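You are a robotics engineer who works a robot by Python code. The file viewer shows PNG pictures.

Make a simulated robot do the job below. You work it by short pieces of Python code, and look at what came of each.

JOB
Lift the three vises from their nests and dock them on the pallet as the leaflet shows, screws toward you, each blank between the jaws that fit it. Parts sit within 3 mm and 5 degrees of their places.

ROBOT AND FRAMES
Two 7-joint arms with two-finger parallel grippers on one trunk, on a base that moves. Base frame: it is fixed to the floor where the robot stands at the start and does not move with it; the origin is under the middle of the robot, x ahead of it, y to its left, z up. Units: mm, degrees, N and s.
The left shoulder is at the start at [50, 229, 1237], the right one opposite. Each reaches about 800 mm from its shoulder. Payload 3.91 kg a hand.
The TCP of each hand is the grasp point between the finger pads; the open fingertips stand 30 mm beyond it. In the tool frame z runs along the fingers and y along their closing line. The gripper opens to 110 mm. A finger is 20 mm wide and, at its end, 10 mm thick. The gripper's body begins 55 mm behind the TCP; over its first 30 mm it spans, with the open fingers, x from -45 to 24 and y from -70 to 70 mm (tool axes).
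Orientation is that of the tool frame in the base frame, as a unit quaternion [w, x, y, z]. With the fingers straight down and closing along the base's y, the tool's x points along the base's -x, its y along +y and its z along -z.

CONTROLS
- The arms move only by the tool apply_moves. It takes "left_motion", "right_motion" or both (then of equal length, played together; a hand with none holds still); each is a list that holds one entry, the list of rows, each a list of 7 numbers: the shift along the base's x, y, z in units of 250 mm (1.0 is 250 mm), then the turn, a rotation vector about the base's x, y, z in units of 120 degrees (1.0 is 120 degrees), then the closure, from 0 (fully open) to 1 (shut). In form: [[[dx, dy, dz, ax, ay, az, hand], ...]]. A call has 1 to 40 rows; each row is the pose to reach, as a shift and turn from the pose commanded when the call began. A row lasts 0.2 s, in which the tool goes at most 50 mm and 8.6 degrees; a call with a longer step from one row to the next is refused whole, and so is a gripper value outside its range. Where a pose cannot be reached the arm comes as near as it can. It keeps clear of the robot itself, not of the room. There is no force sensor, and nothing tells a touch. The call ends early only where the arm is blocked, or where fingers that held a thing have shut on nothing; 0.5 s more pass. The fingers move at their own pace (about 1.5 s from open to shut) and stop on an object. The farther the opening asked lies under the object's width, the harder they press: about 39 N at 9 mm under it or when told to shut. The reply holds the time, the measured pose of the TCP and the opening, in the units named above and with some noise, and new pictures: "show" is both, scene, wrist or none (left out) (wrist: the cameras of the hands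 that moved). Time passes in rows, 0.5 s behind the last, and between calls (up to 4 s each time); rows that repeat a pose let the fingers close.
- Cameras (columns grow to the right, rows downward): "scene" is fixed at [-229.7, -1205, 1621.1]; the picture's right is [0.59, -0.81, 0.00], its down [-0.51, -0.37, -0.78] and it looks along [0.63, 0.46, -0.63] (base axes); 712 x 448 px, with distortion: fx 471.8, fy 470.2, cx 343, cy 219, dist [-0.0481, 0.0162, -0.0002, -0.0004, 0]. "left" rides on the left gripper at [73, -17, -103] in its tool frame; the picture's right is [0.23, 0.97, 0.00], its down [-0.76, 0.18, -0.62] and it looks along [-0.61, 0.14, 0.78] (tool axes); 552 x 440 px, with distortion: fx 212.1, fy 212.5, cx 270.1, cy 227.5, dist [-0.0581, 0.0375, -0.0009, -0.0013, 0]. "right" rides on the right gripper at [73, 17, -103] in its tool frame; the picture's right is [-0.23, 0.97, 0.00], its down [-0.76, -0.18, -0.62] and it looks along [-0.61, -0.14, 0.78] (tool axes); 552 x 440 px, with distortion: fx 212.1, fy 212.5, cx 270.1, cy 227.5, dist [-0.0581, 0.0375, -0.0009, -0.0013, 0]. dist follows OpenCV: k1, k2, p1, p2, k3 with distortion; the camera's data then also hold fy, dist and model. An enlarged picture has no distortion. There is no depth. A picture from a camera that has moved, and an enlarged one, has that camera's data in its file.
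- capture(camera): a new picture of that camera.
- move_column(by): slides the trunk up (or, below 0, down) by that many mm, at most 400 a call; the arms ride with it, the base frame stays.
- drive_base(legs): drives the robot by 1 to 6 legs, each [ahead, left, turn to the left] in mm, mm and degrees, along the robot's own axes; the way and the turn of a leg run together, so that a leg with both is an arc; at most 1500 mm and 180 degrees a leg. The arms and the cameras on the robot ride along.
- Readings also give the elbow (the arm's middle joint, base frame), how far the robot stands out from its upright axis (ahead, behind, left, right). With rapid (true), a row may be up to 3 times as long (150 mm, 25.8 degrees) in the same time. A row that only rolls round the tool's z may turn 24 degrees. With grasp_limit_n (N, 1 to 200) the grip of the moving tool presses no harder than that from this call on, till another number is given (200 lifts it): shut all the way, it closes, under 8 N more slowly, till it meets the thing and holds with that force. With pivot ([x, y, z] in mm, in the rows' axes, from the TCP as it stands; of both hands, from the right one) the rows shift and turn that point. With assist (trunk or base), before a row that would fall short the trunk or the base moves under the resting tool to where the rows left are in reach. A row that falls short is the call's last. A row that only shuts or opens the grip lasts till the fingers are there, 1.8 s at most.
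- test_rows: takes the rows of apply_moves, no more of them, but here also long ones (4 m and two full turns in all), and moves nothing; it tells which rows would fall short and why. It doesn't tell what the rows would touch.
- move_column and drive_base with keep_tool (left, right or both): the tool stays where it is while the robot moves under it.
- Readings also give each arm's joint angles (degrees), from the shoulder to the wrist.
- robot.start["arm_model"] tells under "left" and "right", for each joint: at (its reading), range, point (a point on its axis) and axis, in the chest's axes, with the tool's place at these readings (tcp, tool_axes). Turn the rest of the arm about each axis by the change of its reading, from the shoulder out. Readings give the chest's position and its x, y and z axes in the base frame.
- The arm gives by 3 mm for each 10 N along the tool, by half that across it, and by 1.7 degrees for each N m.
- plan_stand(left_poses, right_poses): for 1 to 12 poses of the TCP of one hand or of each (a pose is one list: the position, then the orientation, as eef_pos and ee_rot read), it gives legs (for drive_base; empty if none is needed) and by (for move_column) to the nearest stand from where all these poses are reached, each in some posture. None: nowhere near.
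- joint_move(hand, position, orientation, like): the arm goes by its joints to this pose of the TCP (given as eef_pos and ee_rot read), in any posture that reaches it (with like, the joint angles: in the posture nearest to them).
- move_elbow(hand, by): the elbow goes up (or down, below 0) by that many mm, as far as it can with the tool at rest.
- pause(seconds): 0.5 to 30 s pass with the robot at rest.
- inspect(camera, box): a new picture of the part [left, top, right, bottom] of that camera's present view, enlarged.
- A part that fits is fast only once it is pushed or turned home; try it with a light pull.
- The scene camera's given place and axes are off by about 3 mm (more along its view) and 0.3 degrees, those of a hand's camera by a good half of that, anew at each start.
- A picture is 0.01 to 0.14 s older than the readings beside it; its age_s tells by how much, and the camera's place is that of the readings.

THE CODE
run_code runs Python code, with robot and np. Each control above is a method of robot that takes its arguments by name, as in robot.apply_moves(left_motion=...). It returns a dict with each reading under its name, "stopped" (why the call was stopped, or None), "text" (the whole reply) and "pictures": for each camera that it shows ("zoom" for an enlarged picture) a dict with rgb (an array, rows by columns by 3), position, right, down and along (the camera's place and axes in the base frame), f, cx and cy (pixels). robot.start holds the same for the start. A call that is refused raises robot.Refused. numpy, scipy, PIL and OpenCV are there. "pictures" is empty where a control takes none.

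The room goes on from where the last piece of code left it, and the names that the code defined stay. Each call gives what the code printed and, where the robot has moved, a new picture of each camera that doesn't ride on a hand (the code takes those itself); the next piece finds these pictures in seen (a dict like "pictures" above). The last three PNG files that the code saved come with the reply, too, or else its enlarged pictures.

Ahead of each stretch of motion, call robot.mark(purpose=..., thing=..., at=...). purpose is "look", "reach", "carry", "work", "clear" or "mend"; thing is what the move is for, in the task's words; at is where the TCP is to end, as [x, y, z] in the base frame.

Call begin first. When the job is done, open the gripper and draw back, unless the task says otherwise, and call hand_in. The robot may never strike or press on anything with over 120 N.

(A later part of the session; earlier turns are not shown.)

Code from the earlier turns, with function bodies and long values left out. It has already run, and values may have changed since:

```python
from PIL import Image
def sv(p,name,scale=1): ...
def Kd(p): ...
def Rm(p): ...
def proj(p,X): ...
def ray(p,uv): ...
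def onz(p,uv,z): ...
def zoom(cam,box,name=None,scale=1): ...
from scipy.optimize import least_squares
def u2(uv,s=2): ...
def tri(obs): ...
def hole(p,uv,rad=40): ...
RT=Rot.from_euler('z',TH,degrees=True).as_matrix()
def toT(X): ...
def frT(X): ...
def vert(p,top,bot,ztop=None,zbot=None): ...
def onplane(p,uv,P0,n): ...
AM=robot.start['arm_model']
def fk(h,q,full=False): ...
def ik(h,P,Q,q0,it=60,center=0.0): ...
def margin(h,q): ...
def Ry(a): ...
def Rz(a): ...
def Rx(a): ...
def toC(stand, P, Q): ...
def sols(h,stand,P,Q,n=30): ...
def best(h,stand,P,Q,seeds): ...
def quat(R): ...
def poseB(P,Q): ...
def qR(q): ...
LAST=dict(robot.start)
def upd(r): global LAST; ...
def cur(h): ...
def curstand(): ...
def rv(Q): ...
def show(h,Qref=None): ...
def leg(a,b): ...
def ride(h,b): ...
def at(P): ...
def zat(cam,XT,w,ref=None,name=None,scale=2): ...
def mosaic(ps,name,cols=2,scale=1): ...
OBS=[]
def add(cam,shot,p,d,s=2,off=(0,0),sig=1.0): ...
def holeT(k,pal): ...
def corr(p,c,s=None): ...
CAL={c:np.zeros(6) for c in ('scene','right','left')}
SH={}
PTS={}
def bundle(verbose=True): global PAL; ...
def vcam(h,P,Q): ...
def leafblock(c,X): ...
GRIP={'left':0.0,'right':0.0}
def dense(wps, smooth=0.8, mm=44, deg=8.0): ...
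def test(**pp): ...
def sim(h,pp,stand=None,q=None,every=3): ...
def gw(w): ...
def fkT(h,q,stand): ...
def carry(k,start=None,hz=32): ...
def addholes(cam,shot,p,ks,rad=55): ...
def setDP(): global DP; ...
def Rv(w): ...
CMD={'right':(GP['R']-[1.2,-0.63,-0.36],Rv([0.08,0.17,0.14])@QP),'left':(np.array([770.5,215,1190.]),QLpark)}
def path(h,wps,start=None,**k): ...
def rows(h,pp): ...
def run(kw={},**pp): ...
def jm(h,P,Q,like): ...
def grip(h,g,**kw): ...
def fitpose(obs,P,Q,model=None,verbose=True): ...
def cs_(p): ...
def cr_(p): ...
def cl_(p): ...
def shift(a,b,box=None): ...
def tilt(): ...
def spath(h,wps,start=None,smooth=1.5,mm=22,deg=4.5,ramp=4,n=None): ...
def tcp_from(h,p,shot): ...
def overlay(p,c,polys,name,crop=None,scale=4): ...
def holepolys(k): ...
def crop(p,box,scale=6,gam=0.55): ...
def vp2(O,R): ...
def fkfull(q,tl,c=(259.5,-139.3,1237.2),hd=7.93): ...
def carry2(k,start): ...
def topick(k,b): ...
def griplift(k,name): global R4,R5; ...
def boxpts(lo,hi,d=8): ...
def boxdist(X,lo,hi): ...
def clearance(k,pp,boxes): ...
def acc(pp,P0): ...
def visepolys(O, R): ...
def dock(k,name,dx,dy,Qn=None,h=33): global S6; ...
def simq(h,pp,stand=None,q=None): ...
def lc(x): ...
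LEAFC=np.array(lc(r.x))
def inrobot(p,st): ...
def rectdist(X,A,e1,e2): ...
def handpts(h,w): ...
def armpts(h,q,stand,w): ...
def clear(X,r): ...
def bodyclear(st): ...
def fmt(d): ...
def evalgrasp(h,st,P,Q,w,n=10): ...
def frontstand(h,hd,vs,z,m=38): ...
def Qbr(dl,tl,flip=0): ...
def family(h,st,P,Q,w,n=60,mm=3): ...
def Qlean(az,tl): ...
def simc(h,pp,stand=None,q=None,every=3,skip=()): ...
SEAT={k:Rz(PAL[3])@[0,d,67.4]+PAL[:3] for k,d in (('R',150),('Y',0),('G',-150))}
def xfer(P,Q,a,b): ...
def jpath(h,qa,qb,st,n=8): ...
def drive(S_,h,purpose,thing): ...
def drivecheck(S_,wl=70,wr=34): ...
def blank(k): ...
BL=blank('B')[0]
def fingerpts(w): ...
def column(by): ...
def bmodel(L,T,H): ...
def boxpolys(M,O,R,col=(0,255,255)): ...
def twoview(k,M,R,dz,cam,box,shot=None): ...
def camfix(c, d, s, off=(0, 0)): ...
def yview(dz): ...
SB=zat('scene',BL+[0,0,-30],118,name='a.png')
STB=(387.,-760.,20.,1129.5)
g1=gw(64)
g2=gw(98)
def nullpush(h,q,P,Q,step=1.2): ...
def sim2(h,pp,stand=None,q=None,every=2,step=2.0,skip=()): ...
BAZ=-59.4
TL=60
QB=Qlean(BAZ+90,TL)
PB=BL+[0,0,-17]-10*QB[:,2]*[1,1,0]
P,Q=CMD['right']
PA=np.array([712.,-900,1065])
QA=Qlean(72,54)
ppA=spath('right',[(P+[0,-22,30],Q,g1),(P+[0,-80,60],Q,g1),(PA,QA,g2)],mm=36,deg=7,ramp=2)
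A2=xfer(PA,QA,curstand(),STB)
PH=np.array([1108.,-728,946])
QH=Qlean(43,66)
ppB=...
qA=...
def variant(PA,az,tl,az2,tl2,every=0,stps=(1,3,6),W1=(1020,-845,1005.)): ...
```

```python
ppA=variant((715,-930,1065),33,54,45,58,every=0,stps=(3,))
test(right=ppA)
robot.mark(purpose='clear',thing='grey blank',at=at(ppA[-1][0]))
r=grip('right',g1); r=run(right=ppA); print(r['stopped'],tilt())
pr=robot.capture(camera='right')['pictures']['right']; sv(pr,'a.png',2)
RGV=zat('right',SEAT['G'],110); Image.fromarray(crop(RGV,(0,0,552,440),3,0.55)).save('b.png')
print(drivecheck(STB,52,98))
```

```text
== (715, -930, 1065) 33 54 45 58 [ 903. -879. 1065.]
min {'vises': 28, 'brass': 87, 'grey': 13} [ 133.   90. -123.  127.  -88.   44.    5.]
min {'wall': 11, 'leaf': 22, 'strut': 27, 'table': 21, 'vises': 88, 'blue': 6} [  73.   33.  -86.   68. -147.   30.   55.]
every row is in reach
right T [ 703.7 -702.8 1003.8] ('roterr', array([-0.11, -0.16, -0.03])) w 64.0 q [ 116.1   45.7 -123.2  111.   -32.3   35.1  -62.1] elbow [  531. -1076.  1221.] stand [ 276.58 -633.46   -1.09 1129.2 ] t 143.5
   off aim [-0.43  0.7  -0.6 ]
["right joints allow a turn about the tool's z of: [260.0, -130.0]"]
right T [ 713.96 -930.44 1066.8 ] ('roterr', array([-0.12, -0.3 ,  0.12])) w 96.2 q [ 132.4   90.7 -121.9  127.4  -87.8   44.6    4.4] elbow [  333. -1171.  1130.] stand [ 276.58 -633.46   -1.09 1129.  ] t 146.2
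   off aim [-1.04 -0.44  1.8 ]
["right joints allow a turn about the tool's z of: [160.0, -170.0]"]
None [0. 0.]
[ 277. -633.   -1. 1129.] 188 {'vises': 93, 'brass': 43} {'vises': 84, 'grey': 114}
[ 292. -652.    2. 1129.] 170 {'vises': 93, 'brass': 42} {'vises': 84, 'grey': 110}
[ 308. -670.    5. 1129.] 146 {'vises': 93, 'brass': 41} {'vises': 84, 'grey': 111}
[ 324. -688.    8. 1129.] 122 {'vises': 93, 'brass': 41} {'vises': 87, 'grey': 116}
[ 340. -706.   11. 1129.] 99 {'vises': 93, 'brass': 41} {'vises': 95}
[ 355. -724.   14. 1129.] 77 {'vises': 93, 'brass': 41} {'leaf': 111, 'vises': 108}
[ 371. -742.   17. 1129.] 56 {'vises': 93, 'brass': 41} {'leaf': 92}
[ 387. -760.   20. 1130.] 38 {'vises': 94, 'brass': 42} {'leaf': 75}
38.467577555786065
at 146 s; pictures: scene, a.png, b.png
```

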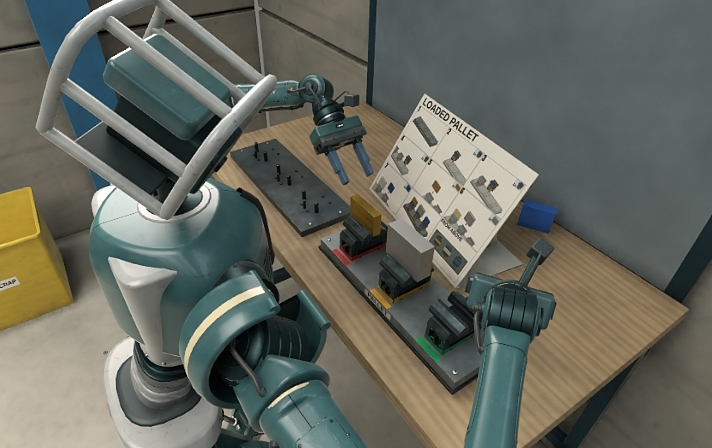

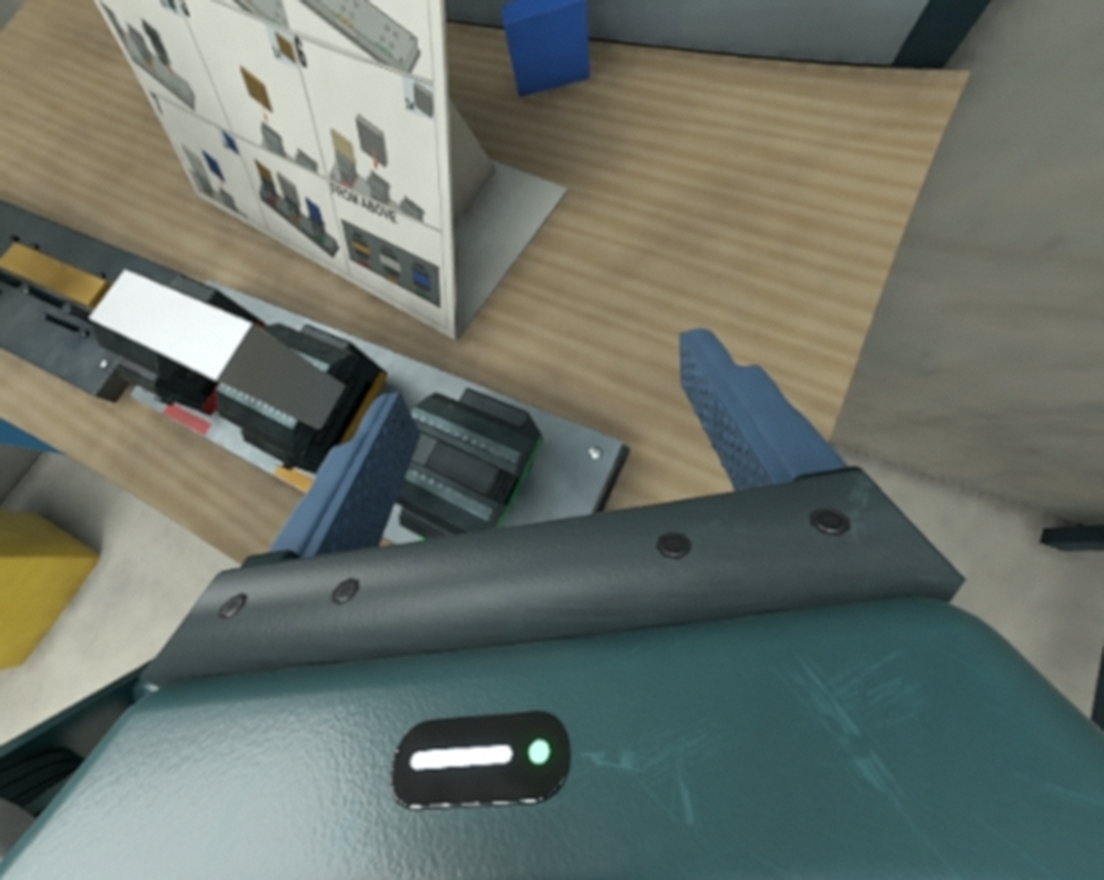

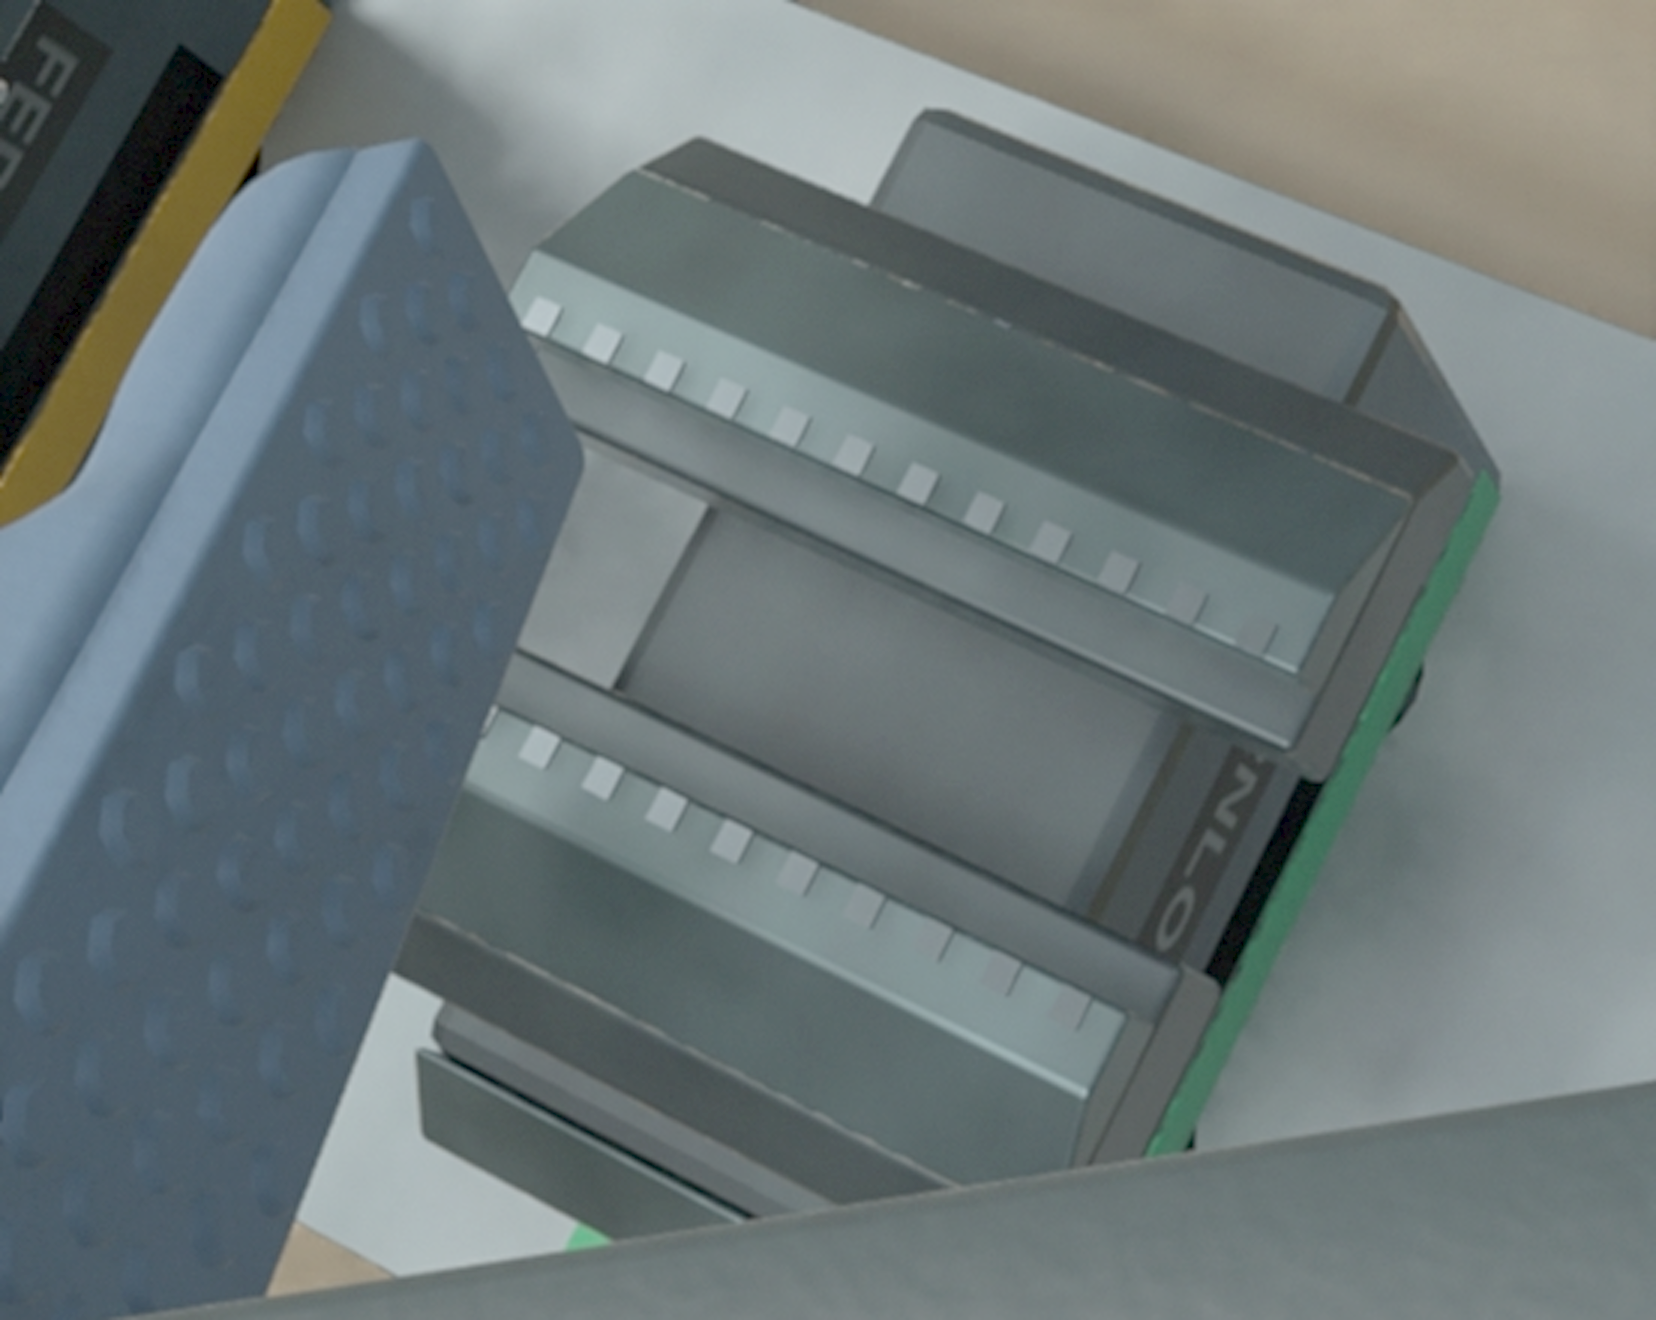

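```python
SG2=zat('scene',SEAT['G']+[0,0,-15],118); Image.fromarray(crop(SG2,(150,20,600,448),3,0.5)).save('a.png')
RB1=zoom('right',[215,0,315,80]); Image.fromarray(crop(RB1,(0,0,552,440),2,0.6)).save('b.png')
RE=zoom('right',[170,0,390,176],'c.png',2)
```

```text
at 146 s; pictures: a.png, b.png, c.png
```

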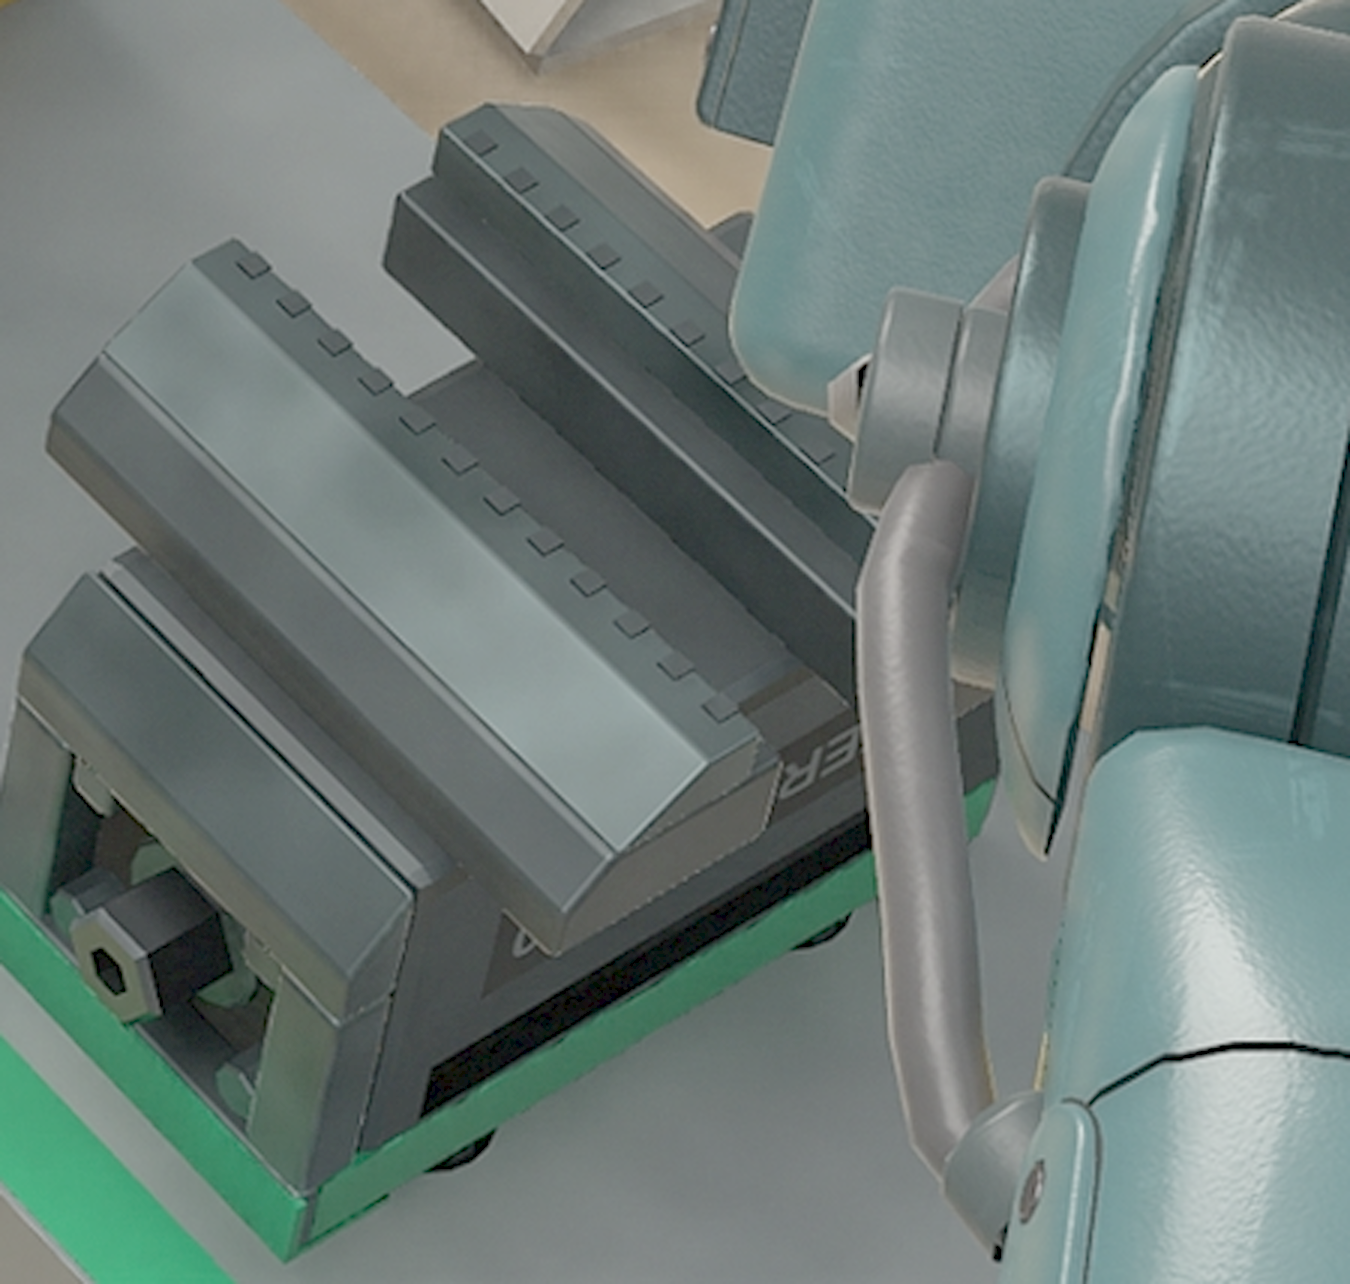

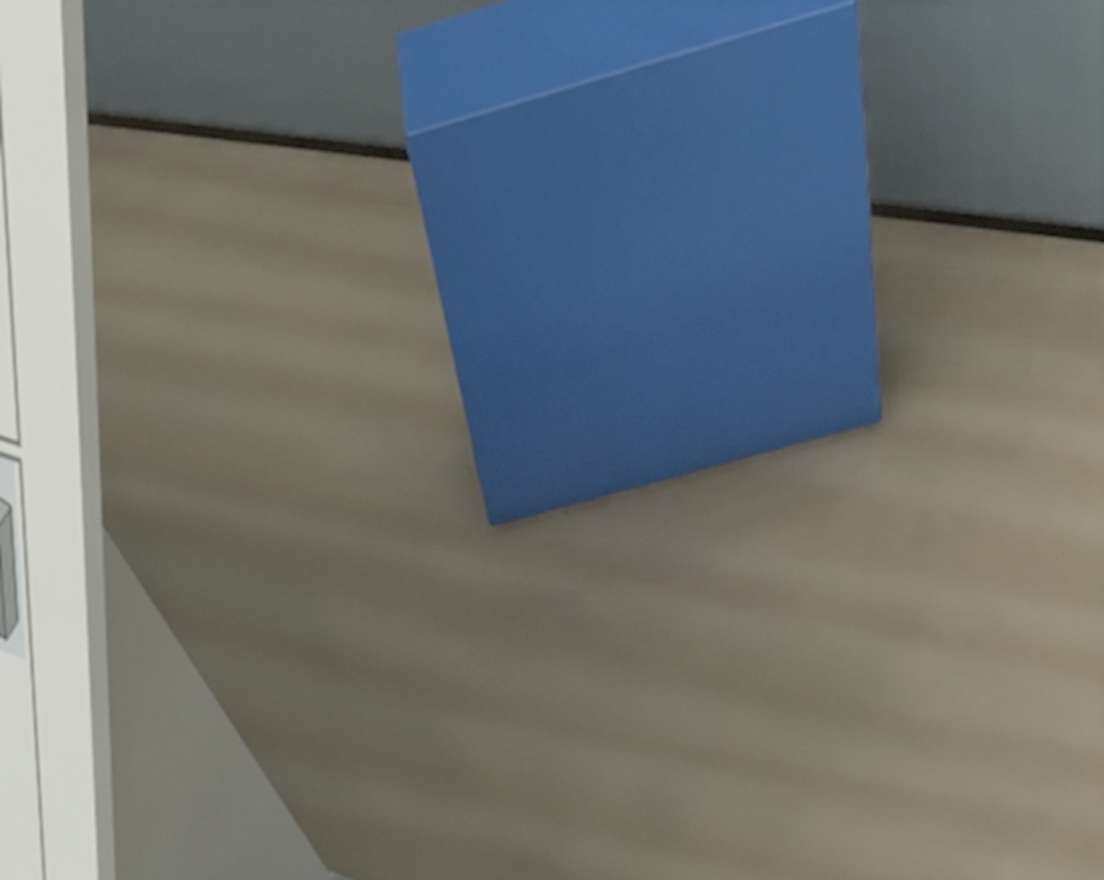

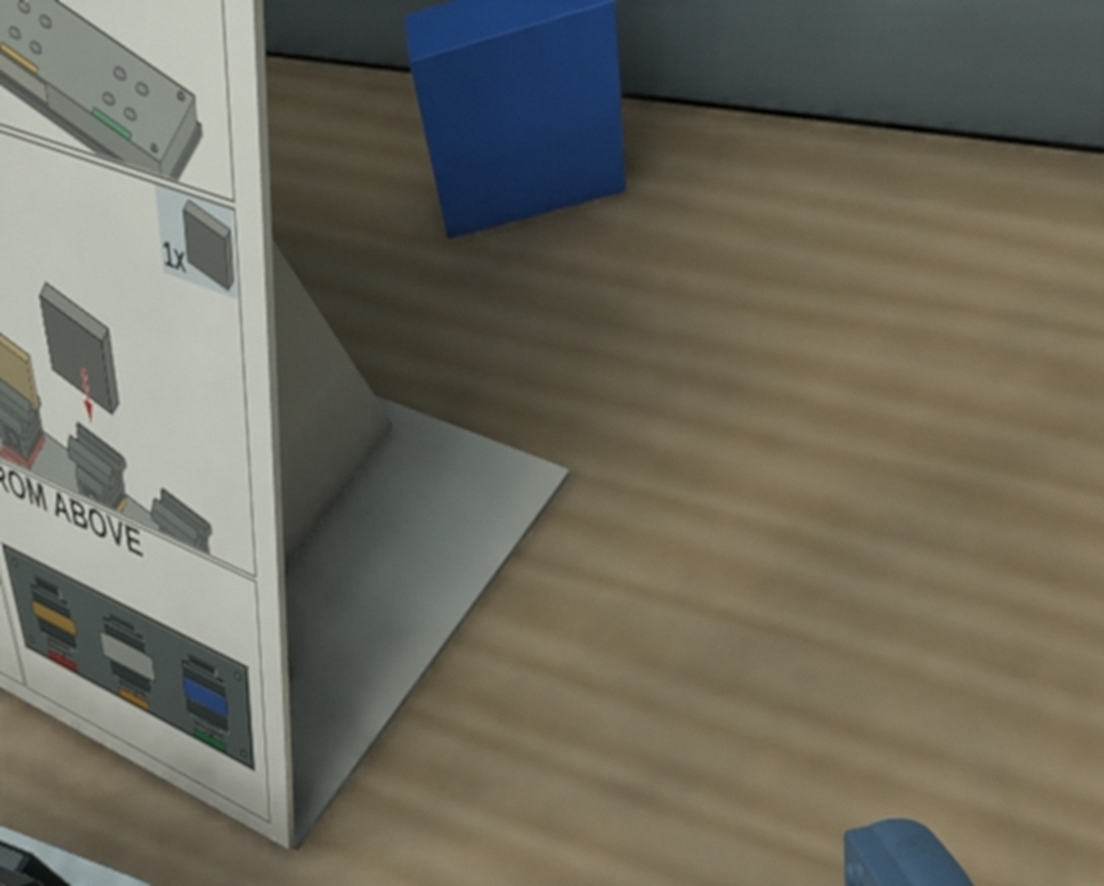

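```python
add('right','r18',RGV,{'gc':(1127,1015),'gh':(536,249),'gi':(1086,1097),'gn2':(539,747),'gn12':(1071,1008),'gf1':(541,316),'gf6':(853,455),'gs':(1180,966)},3)
add('scene',None,SG2,{'gc':(759,734),'gi':(708,762),'gh':(486,102),'gn2':(292,301),'gn12':(721,706),'gf1':(480,141),'gf6':(687,332),'gs':(781,762)},3,off=(-450,-60))
add('right','r18',RB1,{'unlt':(397,36),'unrt':(405,134),'unrb':(491,526),'ufrb':(882,420),'ufrt':(858,1)},2)
add('scene',None,SB,{'unlt':(524,243),'uflt':(911,344),'unrt':(500,309),'ufrt':(895,411),'unrb':(430,542),'ufrb':(811,647)},2)
bundle(False); print(SH['r18'])
cR=corr(RGV,CAL['right'],SH['r18']); zt=np.mean([PTS[k][2] for k in ('gc','gh','gi')])
for k,uv in {'ga':(1296,674),'gg':(1335,596)}.items(): PTS[k]=toT(onz(cR,u2(uv,3),zt)).ravel()
for k,uv in {'gd':(235,238),'gj':(191,259),'gb':(440,128)}.items(): PTS[k]=toT(onz(cs_(SG2),u2(np.array(uv)+(450,60),3),zt)).ravel()
for k in ['ga','gb','gc','gd','gg','gh','gi','gj','gn2','gn12','gf1','gf6','gs','unlt','unrt','unrb','ufrb','ufrt']: print(k,PTS[k].round(2))
c=corr(RB1,CAL['right'],SH['r18']); print('wall foot',[toT(onz(c,u2(uv),848.3)).round(1) for uv in ((880,217),(880,203),(1100,241))])
c=corr(RE,CAL['right'],SH['r18']); print('leaf',[toT(onz(c,u2(uv),849)).round(1) for uv in ((295,849),(569,470),(392,422))])
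```

```text
rms 1.5548016694408051 PAL [ 704.01 -702.91  880.24   -0.08    0.86] +- [0.3  0.28 0.38 0.04 0.76]
{'scene': array([-0.67,  3.49, -4.53,  0.  , -0.29,  0.05]), 'right': array([ 1.28, -0.47,  1.64, -0.12,  0.12,  0.22]), 'left': array([ 0.48,  0.74,  2.41,  0.1 , -0.02, -0.07])}
outlier ('scene', None, 'gn2', array([ 1.29, 38.  ]))
[ 0.26  0.23  0.38  0.06 -0.    0.02]
ga [ 718.34 -890.92  955.43]
gb [ 718.87 -814.58  955.43]
gc [ 689.71 -890.78  955.42]
gd [ 690.12 -814.34  955.43]
gg [ 725.05 -891.    955.43]
gh [ 725.54 -814.62  955.36]
gi [ 682.96 -890.67  955.5 ]
gj [ 684.3  -814.02  955.43]
gn2 [ 688.62 -828.01  941.81]
gn12 [ 688.38 -886.8   956.33]
gf1 [ 720.39 -818.85  956.42]
gf6 [ 720.13 -849.76  956.22]
gs [ 694.87 -890.34  947.28]
unlt [1128.77 -659.66  915.4 ]
unrt [1104.77 -673.62  916.38]
unrb [1104.55 -674.21  853.06]
ufrb [1145.44 -741.64  852.59]
ufrt [1147.56 -740.45  914.72]
wall foot [array([[1202.8, -715.3,  848.3]]), array([[1206.5, -713.6,  848.3]]), array([[1203.1, -762.7,  848.3]])]
leaf [array([[ 816.5, -749.5,  849. ]]), array([[1006.5, -777.6,  849. ]]), array([[1010.6, -692.5,  849. ]])]
at 146 s; pictures: none, as the robot has not moved
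```

```python
OBS[:]=[o for o in OBS if o[4]!='gn2']; PTS.pop('gn2')
add('right','r18',RGV,{'gn4':(539,747)},3); add('scene',None,SG2,{'gn4':(376,380)},3,off=(-450,-60))
bundle(False)
def gpts():
    cR=corr(RGV,CAL['right'],SH['r18']); zt=np.mean([PTS[k][2] for k in ('gc','gh','gi')])
    for k,uv in {'ga':(1296,674),'gg':(1335,596)}.items(): PTS[k]=toT(onz(cR,u2(uv,3),zt)).ravel()
    for k,uv in {'gd':(235,238),'gj':(191,259),'gb':(440,128)}.items(): PTS[k]=toT(onz(cs_(SG2),u2(np.array(uv)+(450,60),3),zt)).ravel()
    for k in ['ga','gb','gc','gd','gg','gh','gi','gj','gn4','gn12','gf1','gf6','gs']: print(k,PTS[k].round(2))
gpts()
drive(STB,'right','reach','blue blank')
pr=robot.capture(camera='right')['pictures']['right']; sv(pr,'a.png',2)
```

```text
rms 0.46936768509927485 PAL [ 704.05 -702.91  880.22   -0.07    0.88] +- [0.3  0.28 0.38 0.04 0.76]
{'scene': array([-0.52,  3.34, -4.57,  0.01, -0.28,  0.05]), 'right': array([ 1.26, -0.47,  1.68, -0.13,  0.11,  0.22]), 'left': array([ 0.48,  0.73,  2.42,  0.1 , -0.02, -0.07])}
ga [ 718.26 -891.1   955.55]
gb [ 718.83 -814.66  955.55]
gc [ 689.66 -890.93  955.57]
gd [ 690.09 -814.41  955.55]
gg [ 724.97 -891.17  955.55]
gh [ 725.46 -814.8   955.43]
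gi [ 682.92 -890.81  955.65]
gj [ 684.27 -814.09  955.55]
gn4 [ 688.74 -837.18  956.14]
gn12 [ 688.33 -886.95  956.47]
gf1 [ 720.31 -819.03  956.51]
gf6 [ 720.04 -849.94  956.37]
gs [ 694.81 -890.5   947.45]
right pred-meas [ 2.43  2.08 -1.1 ] [ 0.06  0.42 -0.09]
right T [ 902.91 -874.62 1066.6 ]  w 96.2 q [ 132.4   90.6 -121.9  127.3  -87.7   44.6    4.3] elbow [  639. -1238.  1129.] stand [ 389.16 -755.41   20.2  1129.5 ] t 148.2
left pred-meas [2.94 2.31 0.51] [ 0.43 -0.24 -0.28]
left T [ 736.05 -479.58 1076.7 ]  w 52.0 q [ 87.8  61.7 -74.6 110.4 -52.6  64.4 -43.8] elbow [ 420. -221. 1128.] stand [ 389.16 -755.41   20.2  1129.5 ] t 148.2
at 148 s; pictures: scene, a.png
```

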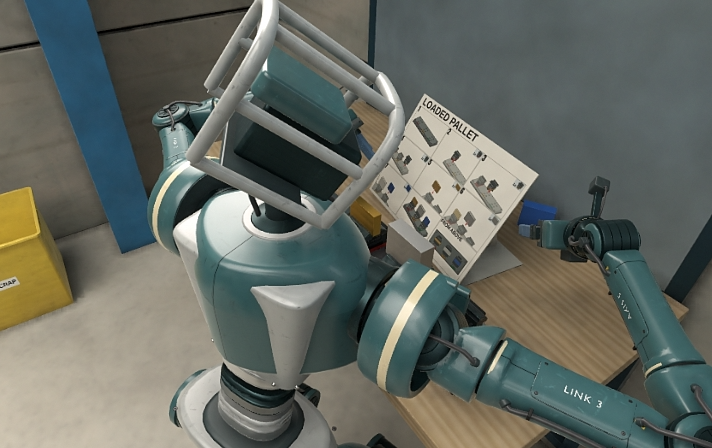

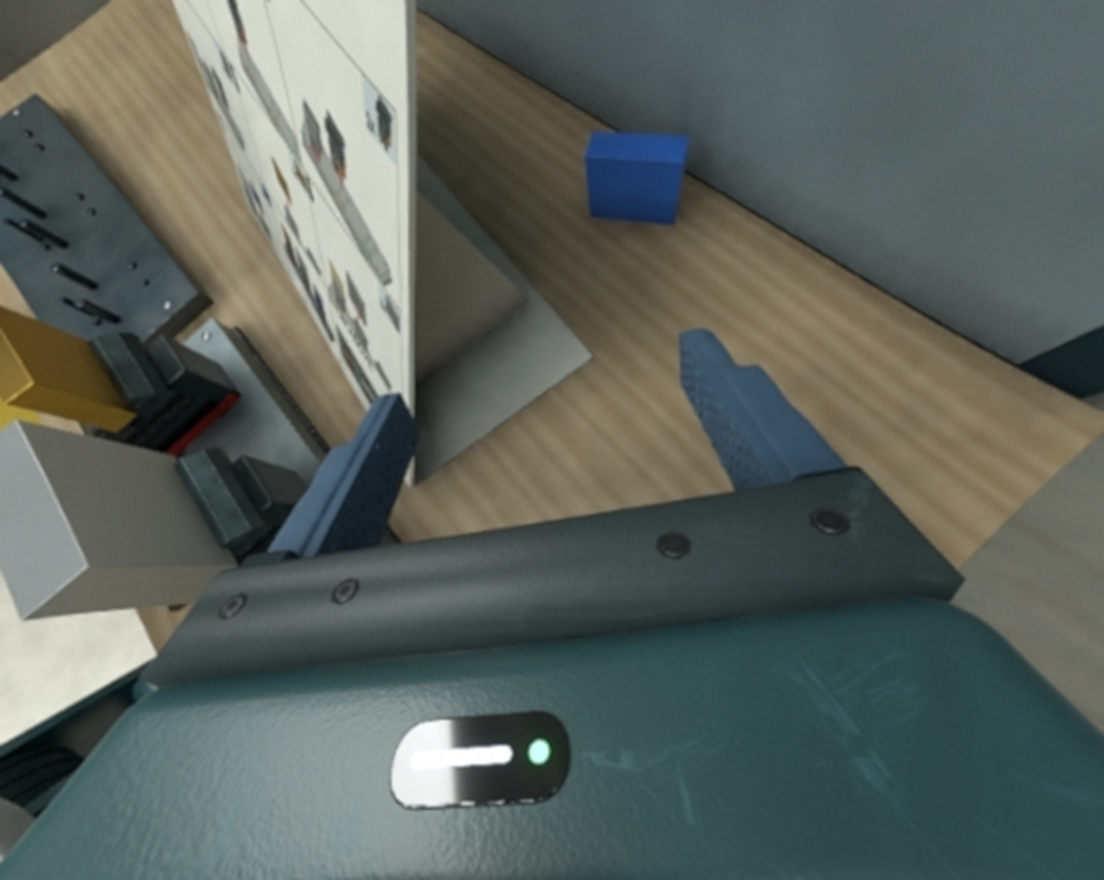

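```python
RB2=zoom('right',[272,52,364,126]); Image.fromarray(crop(RB2,(0,0,552,440),2,0.55)).save('a.png')
RE2=zoom('right',[130,0,440,248],'b.png',2)
def avgpose(h,n=8):
    Ps=[];Rs=[]
    for _ in range(n):
        r=robot.capture(camera=h)
        if h+'_eef_pos' not in r: print(r.keys()); return None
        Ps.append(toT(r[h+'_eef_pos'])); Rs.append(rv(RT.T@qR(r[h+'_ee_rot'])@CMD[h][1].T))
    print(np.mean(Ps,0)-CMD[h][0],np.std(Ps,0),np.mean(Rs,0)); return np.mean(Ps,0)
avgpose('right',3)
print(CMD['right'][0], fkT('right',np.array(LAST['right_joint angles']),curstand())[0])
```

```text
dict_keys(['stopped', 'text', 'taken', 'pictures'])
[ 903.72 -873.92 1066.23] [ 904.55 -874.17 1066.54]
at 148 s; pictures: a.png, b.png
```

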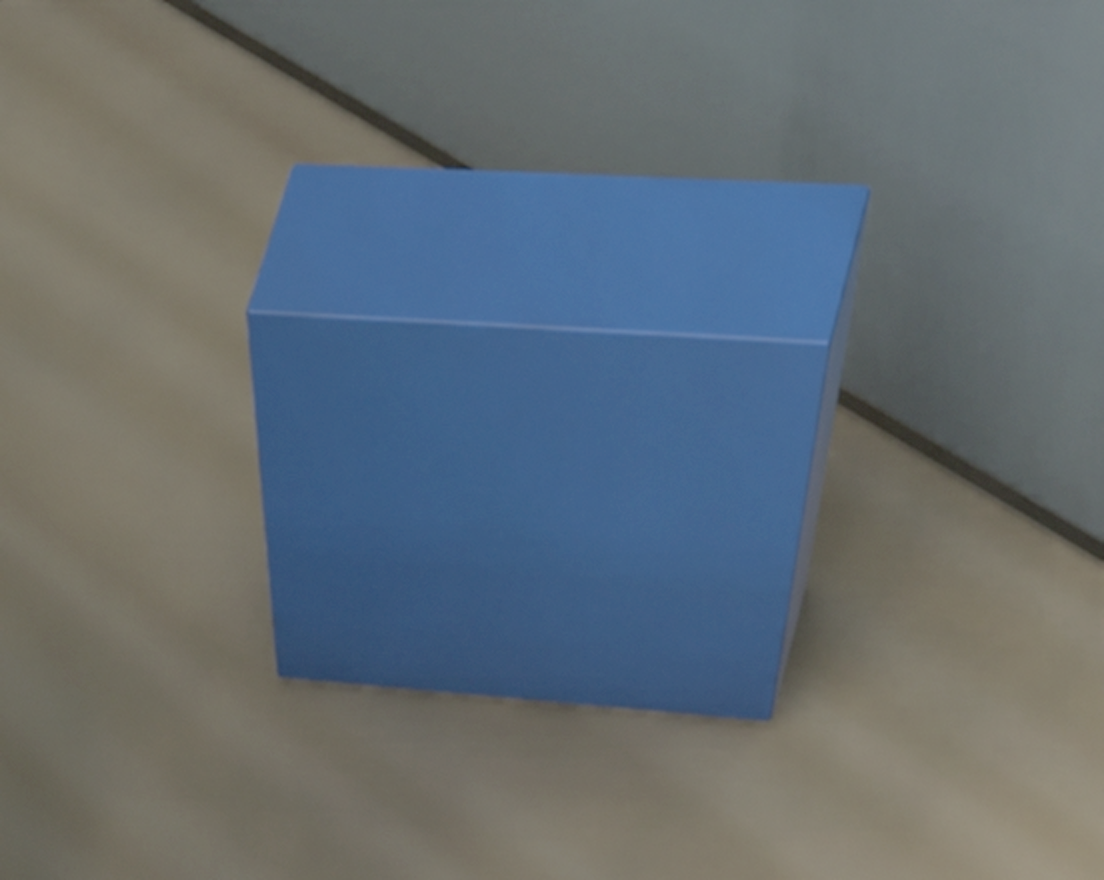

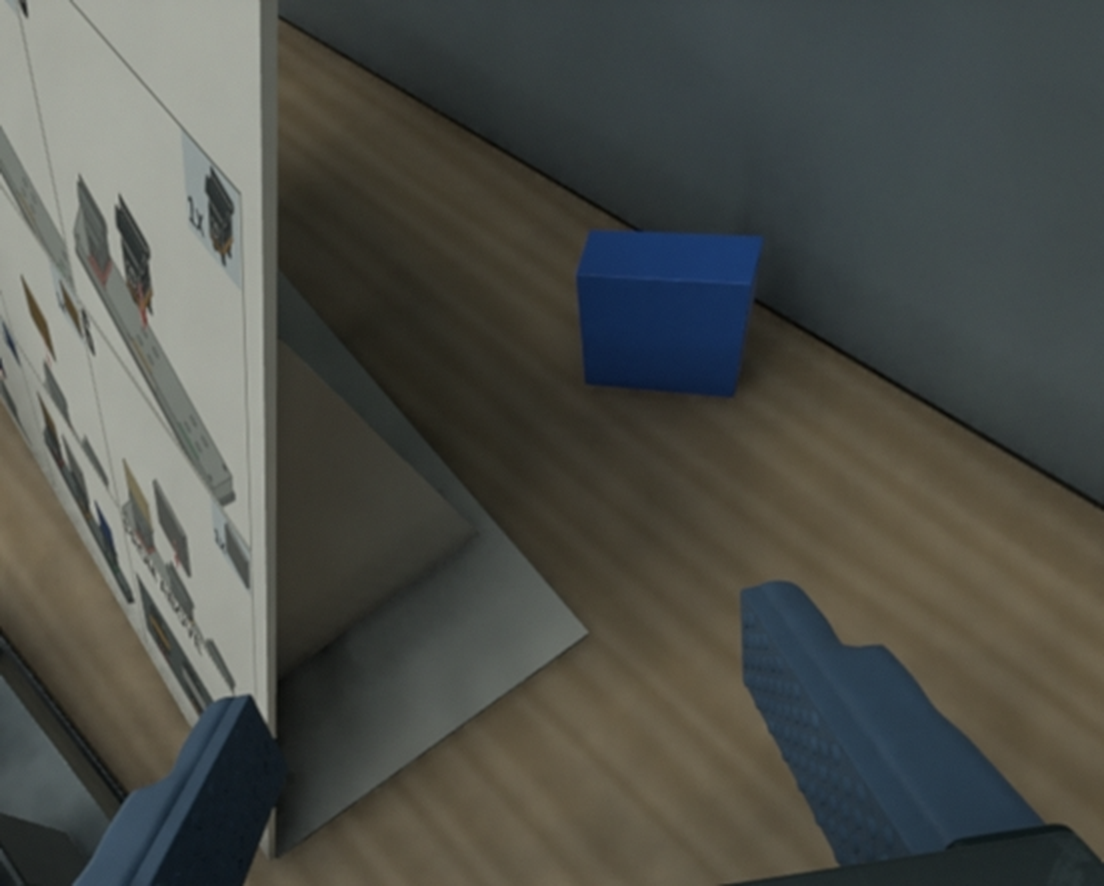

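```python
d19={'nlt':(293,163),'flt':(871,186),'nrt':(246,312),'frt':(828,342),'nrb':(278,677),'frb':(772,720)}
add('right','r19',RB2,{'u'+k:v for k,v in d19.items()},2)
add('right','r19',RE2,{'lfa':(273,859),'lfb':(589,632)},2); add('right','r18',RE,{'lfa':(295,849),'lfb':(569,470)},2)
bundle(False); print(SH['r18'],SH['r19'],PTS['lfa'],PTS['lfb'])
def fitblue(obs,x0):
    def res(x):
        M=bmodel(*x[4:7]); R=Rz(x[3])
        return np.concatenate([(proj(c,frT(np.array([M[k] for k in d],float)@R.T+x[:3]))-u2(list(d.values()),s)).ravel() for c,d,s in obs])
    r=least_squares(res,x0); print(r.x,np.sqrt(np.mean(r.fun**2))); return r.x
BOBS=[(cs_(SB),{'nlt':(524,243),'flt':(911,344),'nrt':(500,309),'frt':(895,411),'nrb':(430,542),'frb':(811,647)},2),(corr(RB2,CAL['right'],SH['r19']),d19,2),(corr(RB1,CAL['right'],SH['r18']),{'nlt':(397,36),'nrt':(405,134),'nrb':(491,526),'frb':(882,420)},2)]
xb=fitblue(BOBS,[1141,-698,848,-59.4,79,27,64])
c=corr(RE2,CAL['right'],SH['r19'])
overlay(RE2,c,[(np.array([LEAFC[2]+(LEAFC[1]-LEAFC[2])*t for t in (0,.5,.95)]),(0,255,255)),(np.array([(1202,-900,848.3),(1202,-400,848.3)]),(255,0,0)),(np.array([(1008,-696,850),(1008-25,-692,850+117)]),(255,255,0))],'a.png',None,2); print(LEAFC)
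```

```text
rms 0.466101894445049 PAL [ 704.06 -702.87  880.29   -0.07    0.8 ] +- [0.29 0.26 0.37 0.04 0.73]
{'scene': array([-0.6 ,  3.44, -4.48,  0.  , -0.28,  0.06]), 'right': array([ 1.26, -0.47,  1.66, -0.12,  0.11,  0.22]), 'left': array([ 0.5 ,  0.75,  2.38,  0.1 , -0.02, -0.07])}
[0.23 0.31 0.31 0.04 0.01 0.01] [-0.1  -0.17 -0.17 -0.01  0.03 -0.  ] [ 814.85 -751.7   852.84] [1003.48 -779.48  851.94]
[1139.99 -698.9   849.71  -59.22   79.45   26.32   64.1 ] 0.4959875200148786
[[1025.72 -357.37 1113.27]
 [ 964.87 -770.96 1113.27]
 [ 816.27 -749.09  852.  ]
 [ 877.12 -335.51  852.  ]]
at 148 s; pictures: a.png
```

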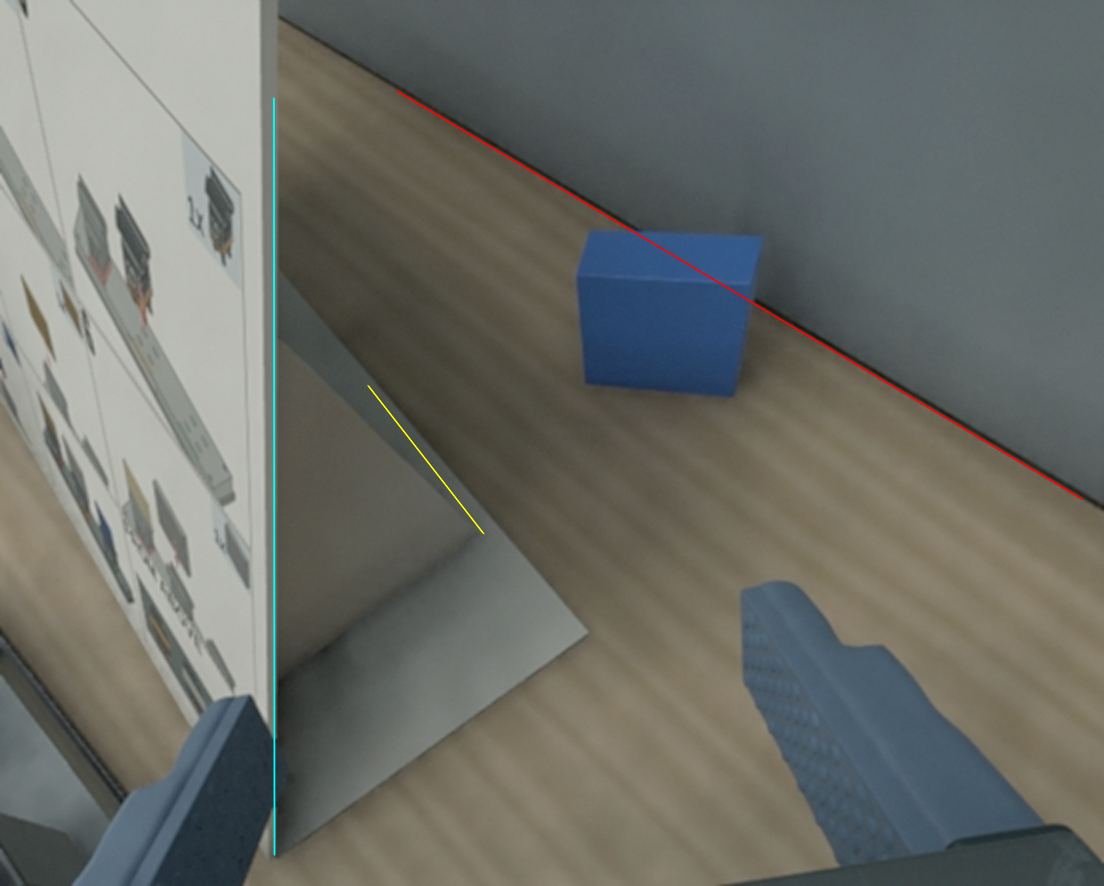

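```python
BL=np.array([1140.0,-698.9,913.8]); BAZ=-59.2
QB=Qlean(BAZ+90,TL); PB=BL+[0,0,-17]-10*QB[:,2]*[1,1,0]; PH=np.array([1105.,-731,948])
ppB=spath('right',[(np.array([1020,-845,1005.]),Qlean(46,59)),(PH,QH)],mm=26,deg=5,ramp=3)
qB=sim2('right',ppB,every=1,step=4)
ppC=spath('right',[(PB+[-6,-5,18],Qlean(34,62)),(PB,QB)],start=(PH,QH),mm=14,deg=3.5,ramp=2)
sim2('right',ppC,q=qB,every=1,step=4); test(right=ppB+ppC)
```

```text
0 [ 907. -873. 1064.] [ 132.   90. -122.  127.  -88.   44.    5.] m 17 e 0.0 elb [  640. -1237.  1133.] {}
1 [ 921. -870. 1057.] [ 129.   88. -122.  125.  -90.   40.    6.] m 19 e 0.0 elb [  648. -1234.  1139.] {'leaf': 52}
2 [ 941. -865. 1046.] [ 126.   85. -123.  122.  -93.   36.    8.] m 22 e 0.0 elb [  662. -1227.  1147.] {'leaf': 37}
3 [ 962. -859. 1035.] [ 122.   81. -123.  118.  -96.   31.   11.] m 24 e 0.0 elb [  676. -1218.  1154.] {'leaf': 35}
4 [ 983. -852. 1024.] [ 118.   78. -122.  115.  -99.   27.   15.] m 25 e 0.0 elb [  692. -1207.  1160.] {'leaf': 40}
5 [1003. -844. 1013.] [ 115.   74. -122.  111. -104.   23.   20.] m 25 e 0.0 elb [  708. -1194.  1164.] {'leaf': 48}
6 [1022. -832. 1002.] [ 112.   70. -122.  107. -110.   19.   27.] m 25 e 0.0 elb [  725. -1179.  1166.] {'leaf': 52}
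7 [1038. -817.  992.] [ 107.   65. -120.  103. -118.   17.   36.] m 27 e 0.0 elb [  742. -1162.  1163.] {'leaf': 50}
8 [1053. -799.  983.] [ 102.   62. -116.  100. -126.   16.   43.] m 31 e 0.0 elb [  757. -1146.  1155.] {'leaf': 53}
9 [1067. -782.  973.] [  97.   58. -112.   95. -132.   16.   49.] m 32 e 0.0 elb [  771. -1129.  1143.] {'leaf': 49, 'strut': 54}
10 [1081. -763.  964.] [  91.   54. -107.   91. -137.   16.   52.] m 27 e 0.0 elb [  782. -1112.  1129.] {'wall': 58, 'leaf': 55, 'strut': 51, 'blue': 55}
11 [1094. -746.  955.] [  86.   51. -101.   87. -139.   16.   52.] m 25 e 0.0 elb [  791. -1095.  1111.] {'wall': 45, 'leaf': 43, 'strut': 47, 'blue': 33}
12 [1103. -734.  950.] [  82.   48.  -97.   83. -140.   16.   50.] m 24 e 0.0 elb [  796. -1083.  1098.] {'wall': 36, 'leaf': 38, 'strut': 43, 'blue': 21}
13 [1105. -731.  948.] [  81.   48.  -95.   82. -139.   17.   48.] m 25 e 0.0 elb [  796. -1080.  1091.] {'wall': 34, 'leaf': 37, 'strut': 42, 'blue': 18}
min {'wall': 34, 'leaf': 35, 'strut': 42, 'table': 76, 'blue': 18} [  81.   48.  -95.   82. -139.   17.   48.]
0 [1107. -729.  945.] [  78.   47.  -92.   82. -138.   18.   46.] m 26 e 0.0 elb [  796. -1077.  1084.] {'wall': 32, 'leaf': 35, 'strut': 41, 'blue': 16}
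1 [1112. -724.  938.] [  75.   45.  -87.   80. -140.   22.   46.] m 24 e 0.0 elb [  798. -1068.  1071.] {'wall': 28, 'leaf': 29, 'strut': 41, 'blue': 11}
2 [1117. -718.  929.] [  72.   43.  -83.   78. -142.   25.   46.] m 22 e 0.0 elb [  799. -1056.  1058.] {'wall': 24, 'leaf': 24, 'strut': 42, 'table': 55, 'blue': 7}
3 [1123. -713.  919.] [  70.   40.  -80.   76. -144.   28.   46.] m 20 e 0.0 elb [  800. -1044.  1046.] {'wall': 20, 'leaf': 21, 'strut': 38, 'table': 46, 'blue': 7}
4 [1128. -708.  909.] [  67.   37.  -76.   73. -146.   31.   45.] m 18 e 0.0 elb [  800. -1032.  1034.] {'wall': 16, 'leaf': 21, 'strut': 31, 'table': 35, 'blue': 8}
5 [1131. -704.  900.] [  68.   36.  -79.   71. -147.   31.   49.] m 17 e 0.0 elb [  803. -1022.  1036.] {'wall': 13, 'leaf': 22, 'strut': 27, 'table': 25, 'blue': 9}
6 [1133. -703.  897.] [  70.   35.  -82.   70. -148.   31.   52.] m 16 e 0.0 elb [  806. -1019.  1041.] {'wall': 13, 'leaf': 23, 'strut': 26, 'table': 22, 'blue': 9}
min {'wall': 13, 'leaf': 21, 'strut': 26, 'table': 22, 'vises': 84, 'blue': 7} [  70.   35.  -82.   70. -148.   31.   52.]
every row is in reach
at 148 s; pictures: scene
```

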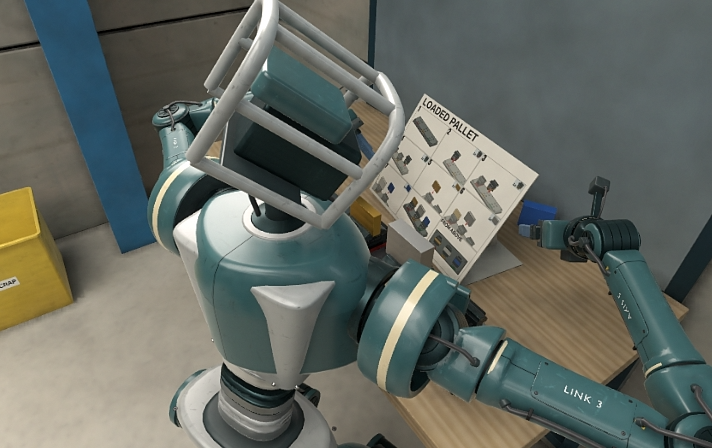

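```python
ppB=spath('right',[(np.array([1022,-858,1008.]),Qlean(45,59)),(PH,QH)],mm=26,deg=5,ramp=3)
qB=sim2('right',ppB,every=0,step=4)
robot.mark(purpose='reach',thing='blue blank',at=at(PB))
r=run(right=ppB); print(r['stopped'],tilt())
pr=robot.capture(camera='right')['pictures']['right']; sv(pr,'a.png',2)
RB3=zat('right',BL+[-5,0,-20],230); overlay(RB3,cr_(RB3),boxpolys(bmodel(79.6,26.6,64.1),BL-[0,0,64.1],Rz(BAZ)),'b.png',None,3)
s=zat('scene',np.array([1000,-790,1000]),220,name='c.png')
```

```text
min {'wall': 34, 'leaf': 37, 'strut': 42, 'table': 76, 'blue': 18} [  80.   48.  -94.   82. -138.   17.   47.]
right T [1104.37 -730.02  947.5 ] ('roterr', array([-0.1 , -0.12,  0.04])) w 96.2 q [  83.9   47.2  -99.8   82.2 -142.9   15.4   54.8] elbow [  797. -1078.  1102.] stand [ 389.31 -755.78   20.22 1129.5 ] t 151.6
   off aim [-0.63  0.98 -0.5 ]
["right joints allow a turn about the tool's z of: [220.0, -250.0]"]
None [0. 0.]
at 152 s; pictures: scene, a.png, b.png, c.png
```

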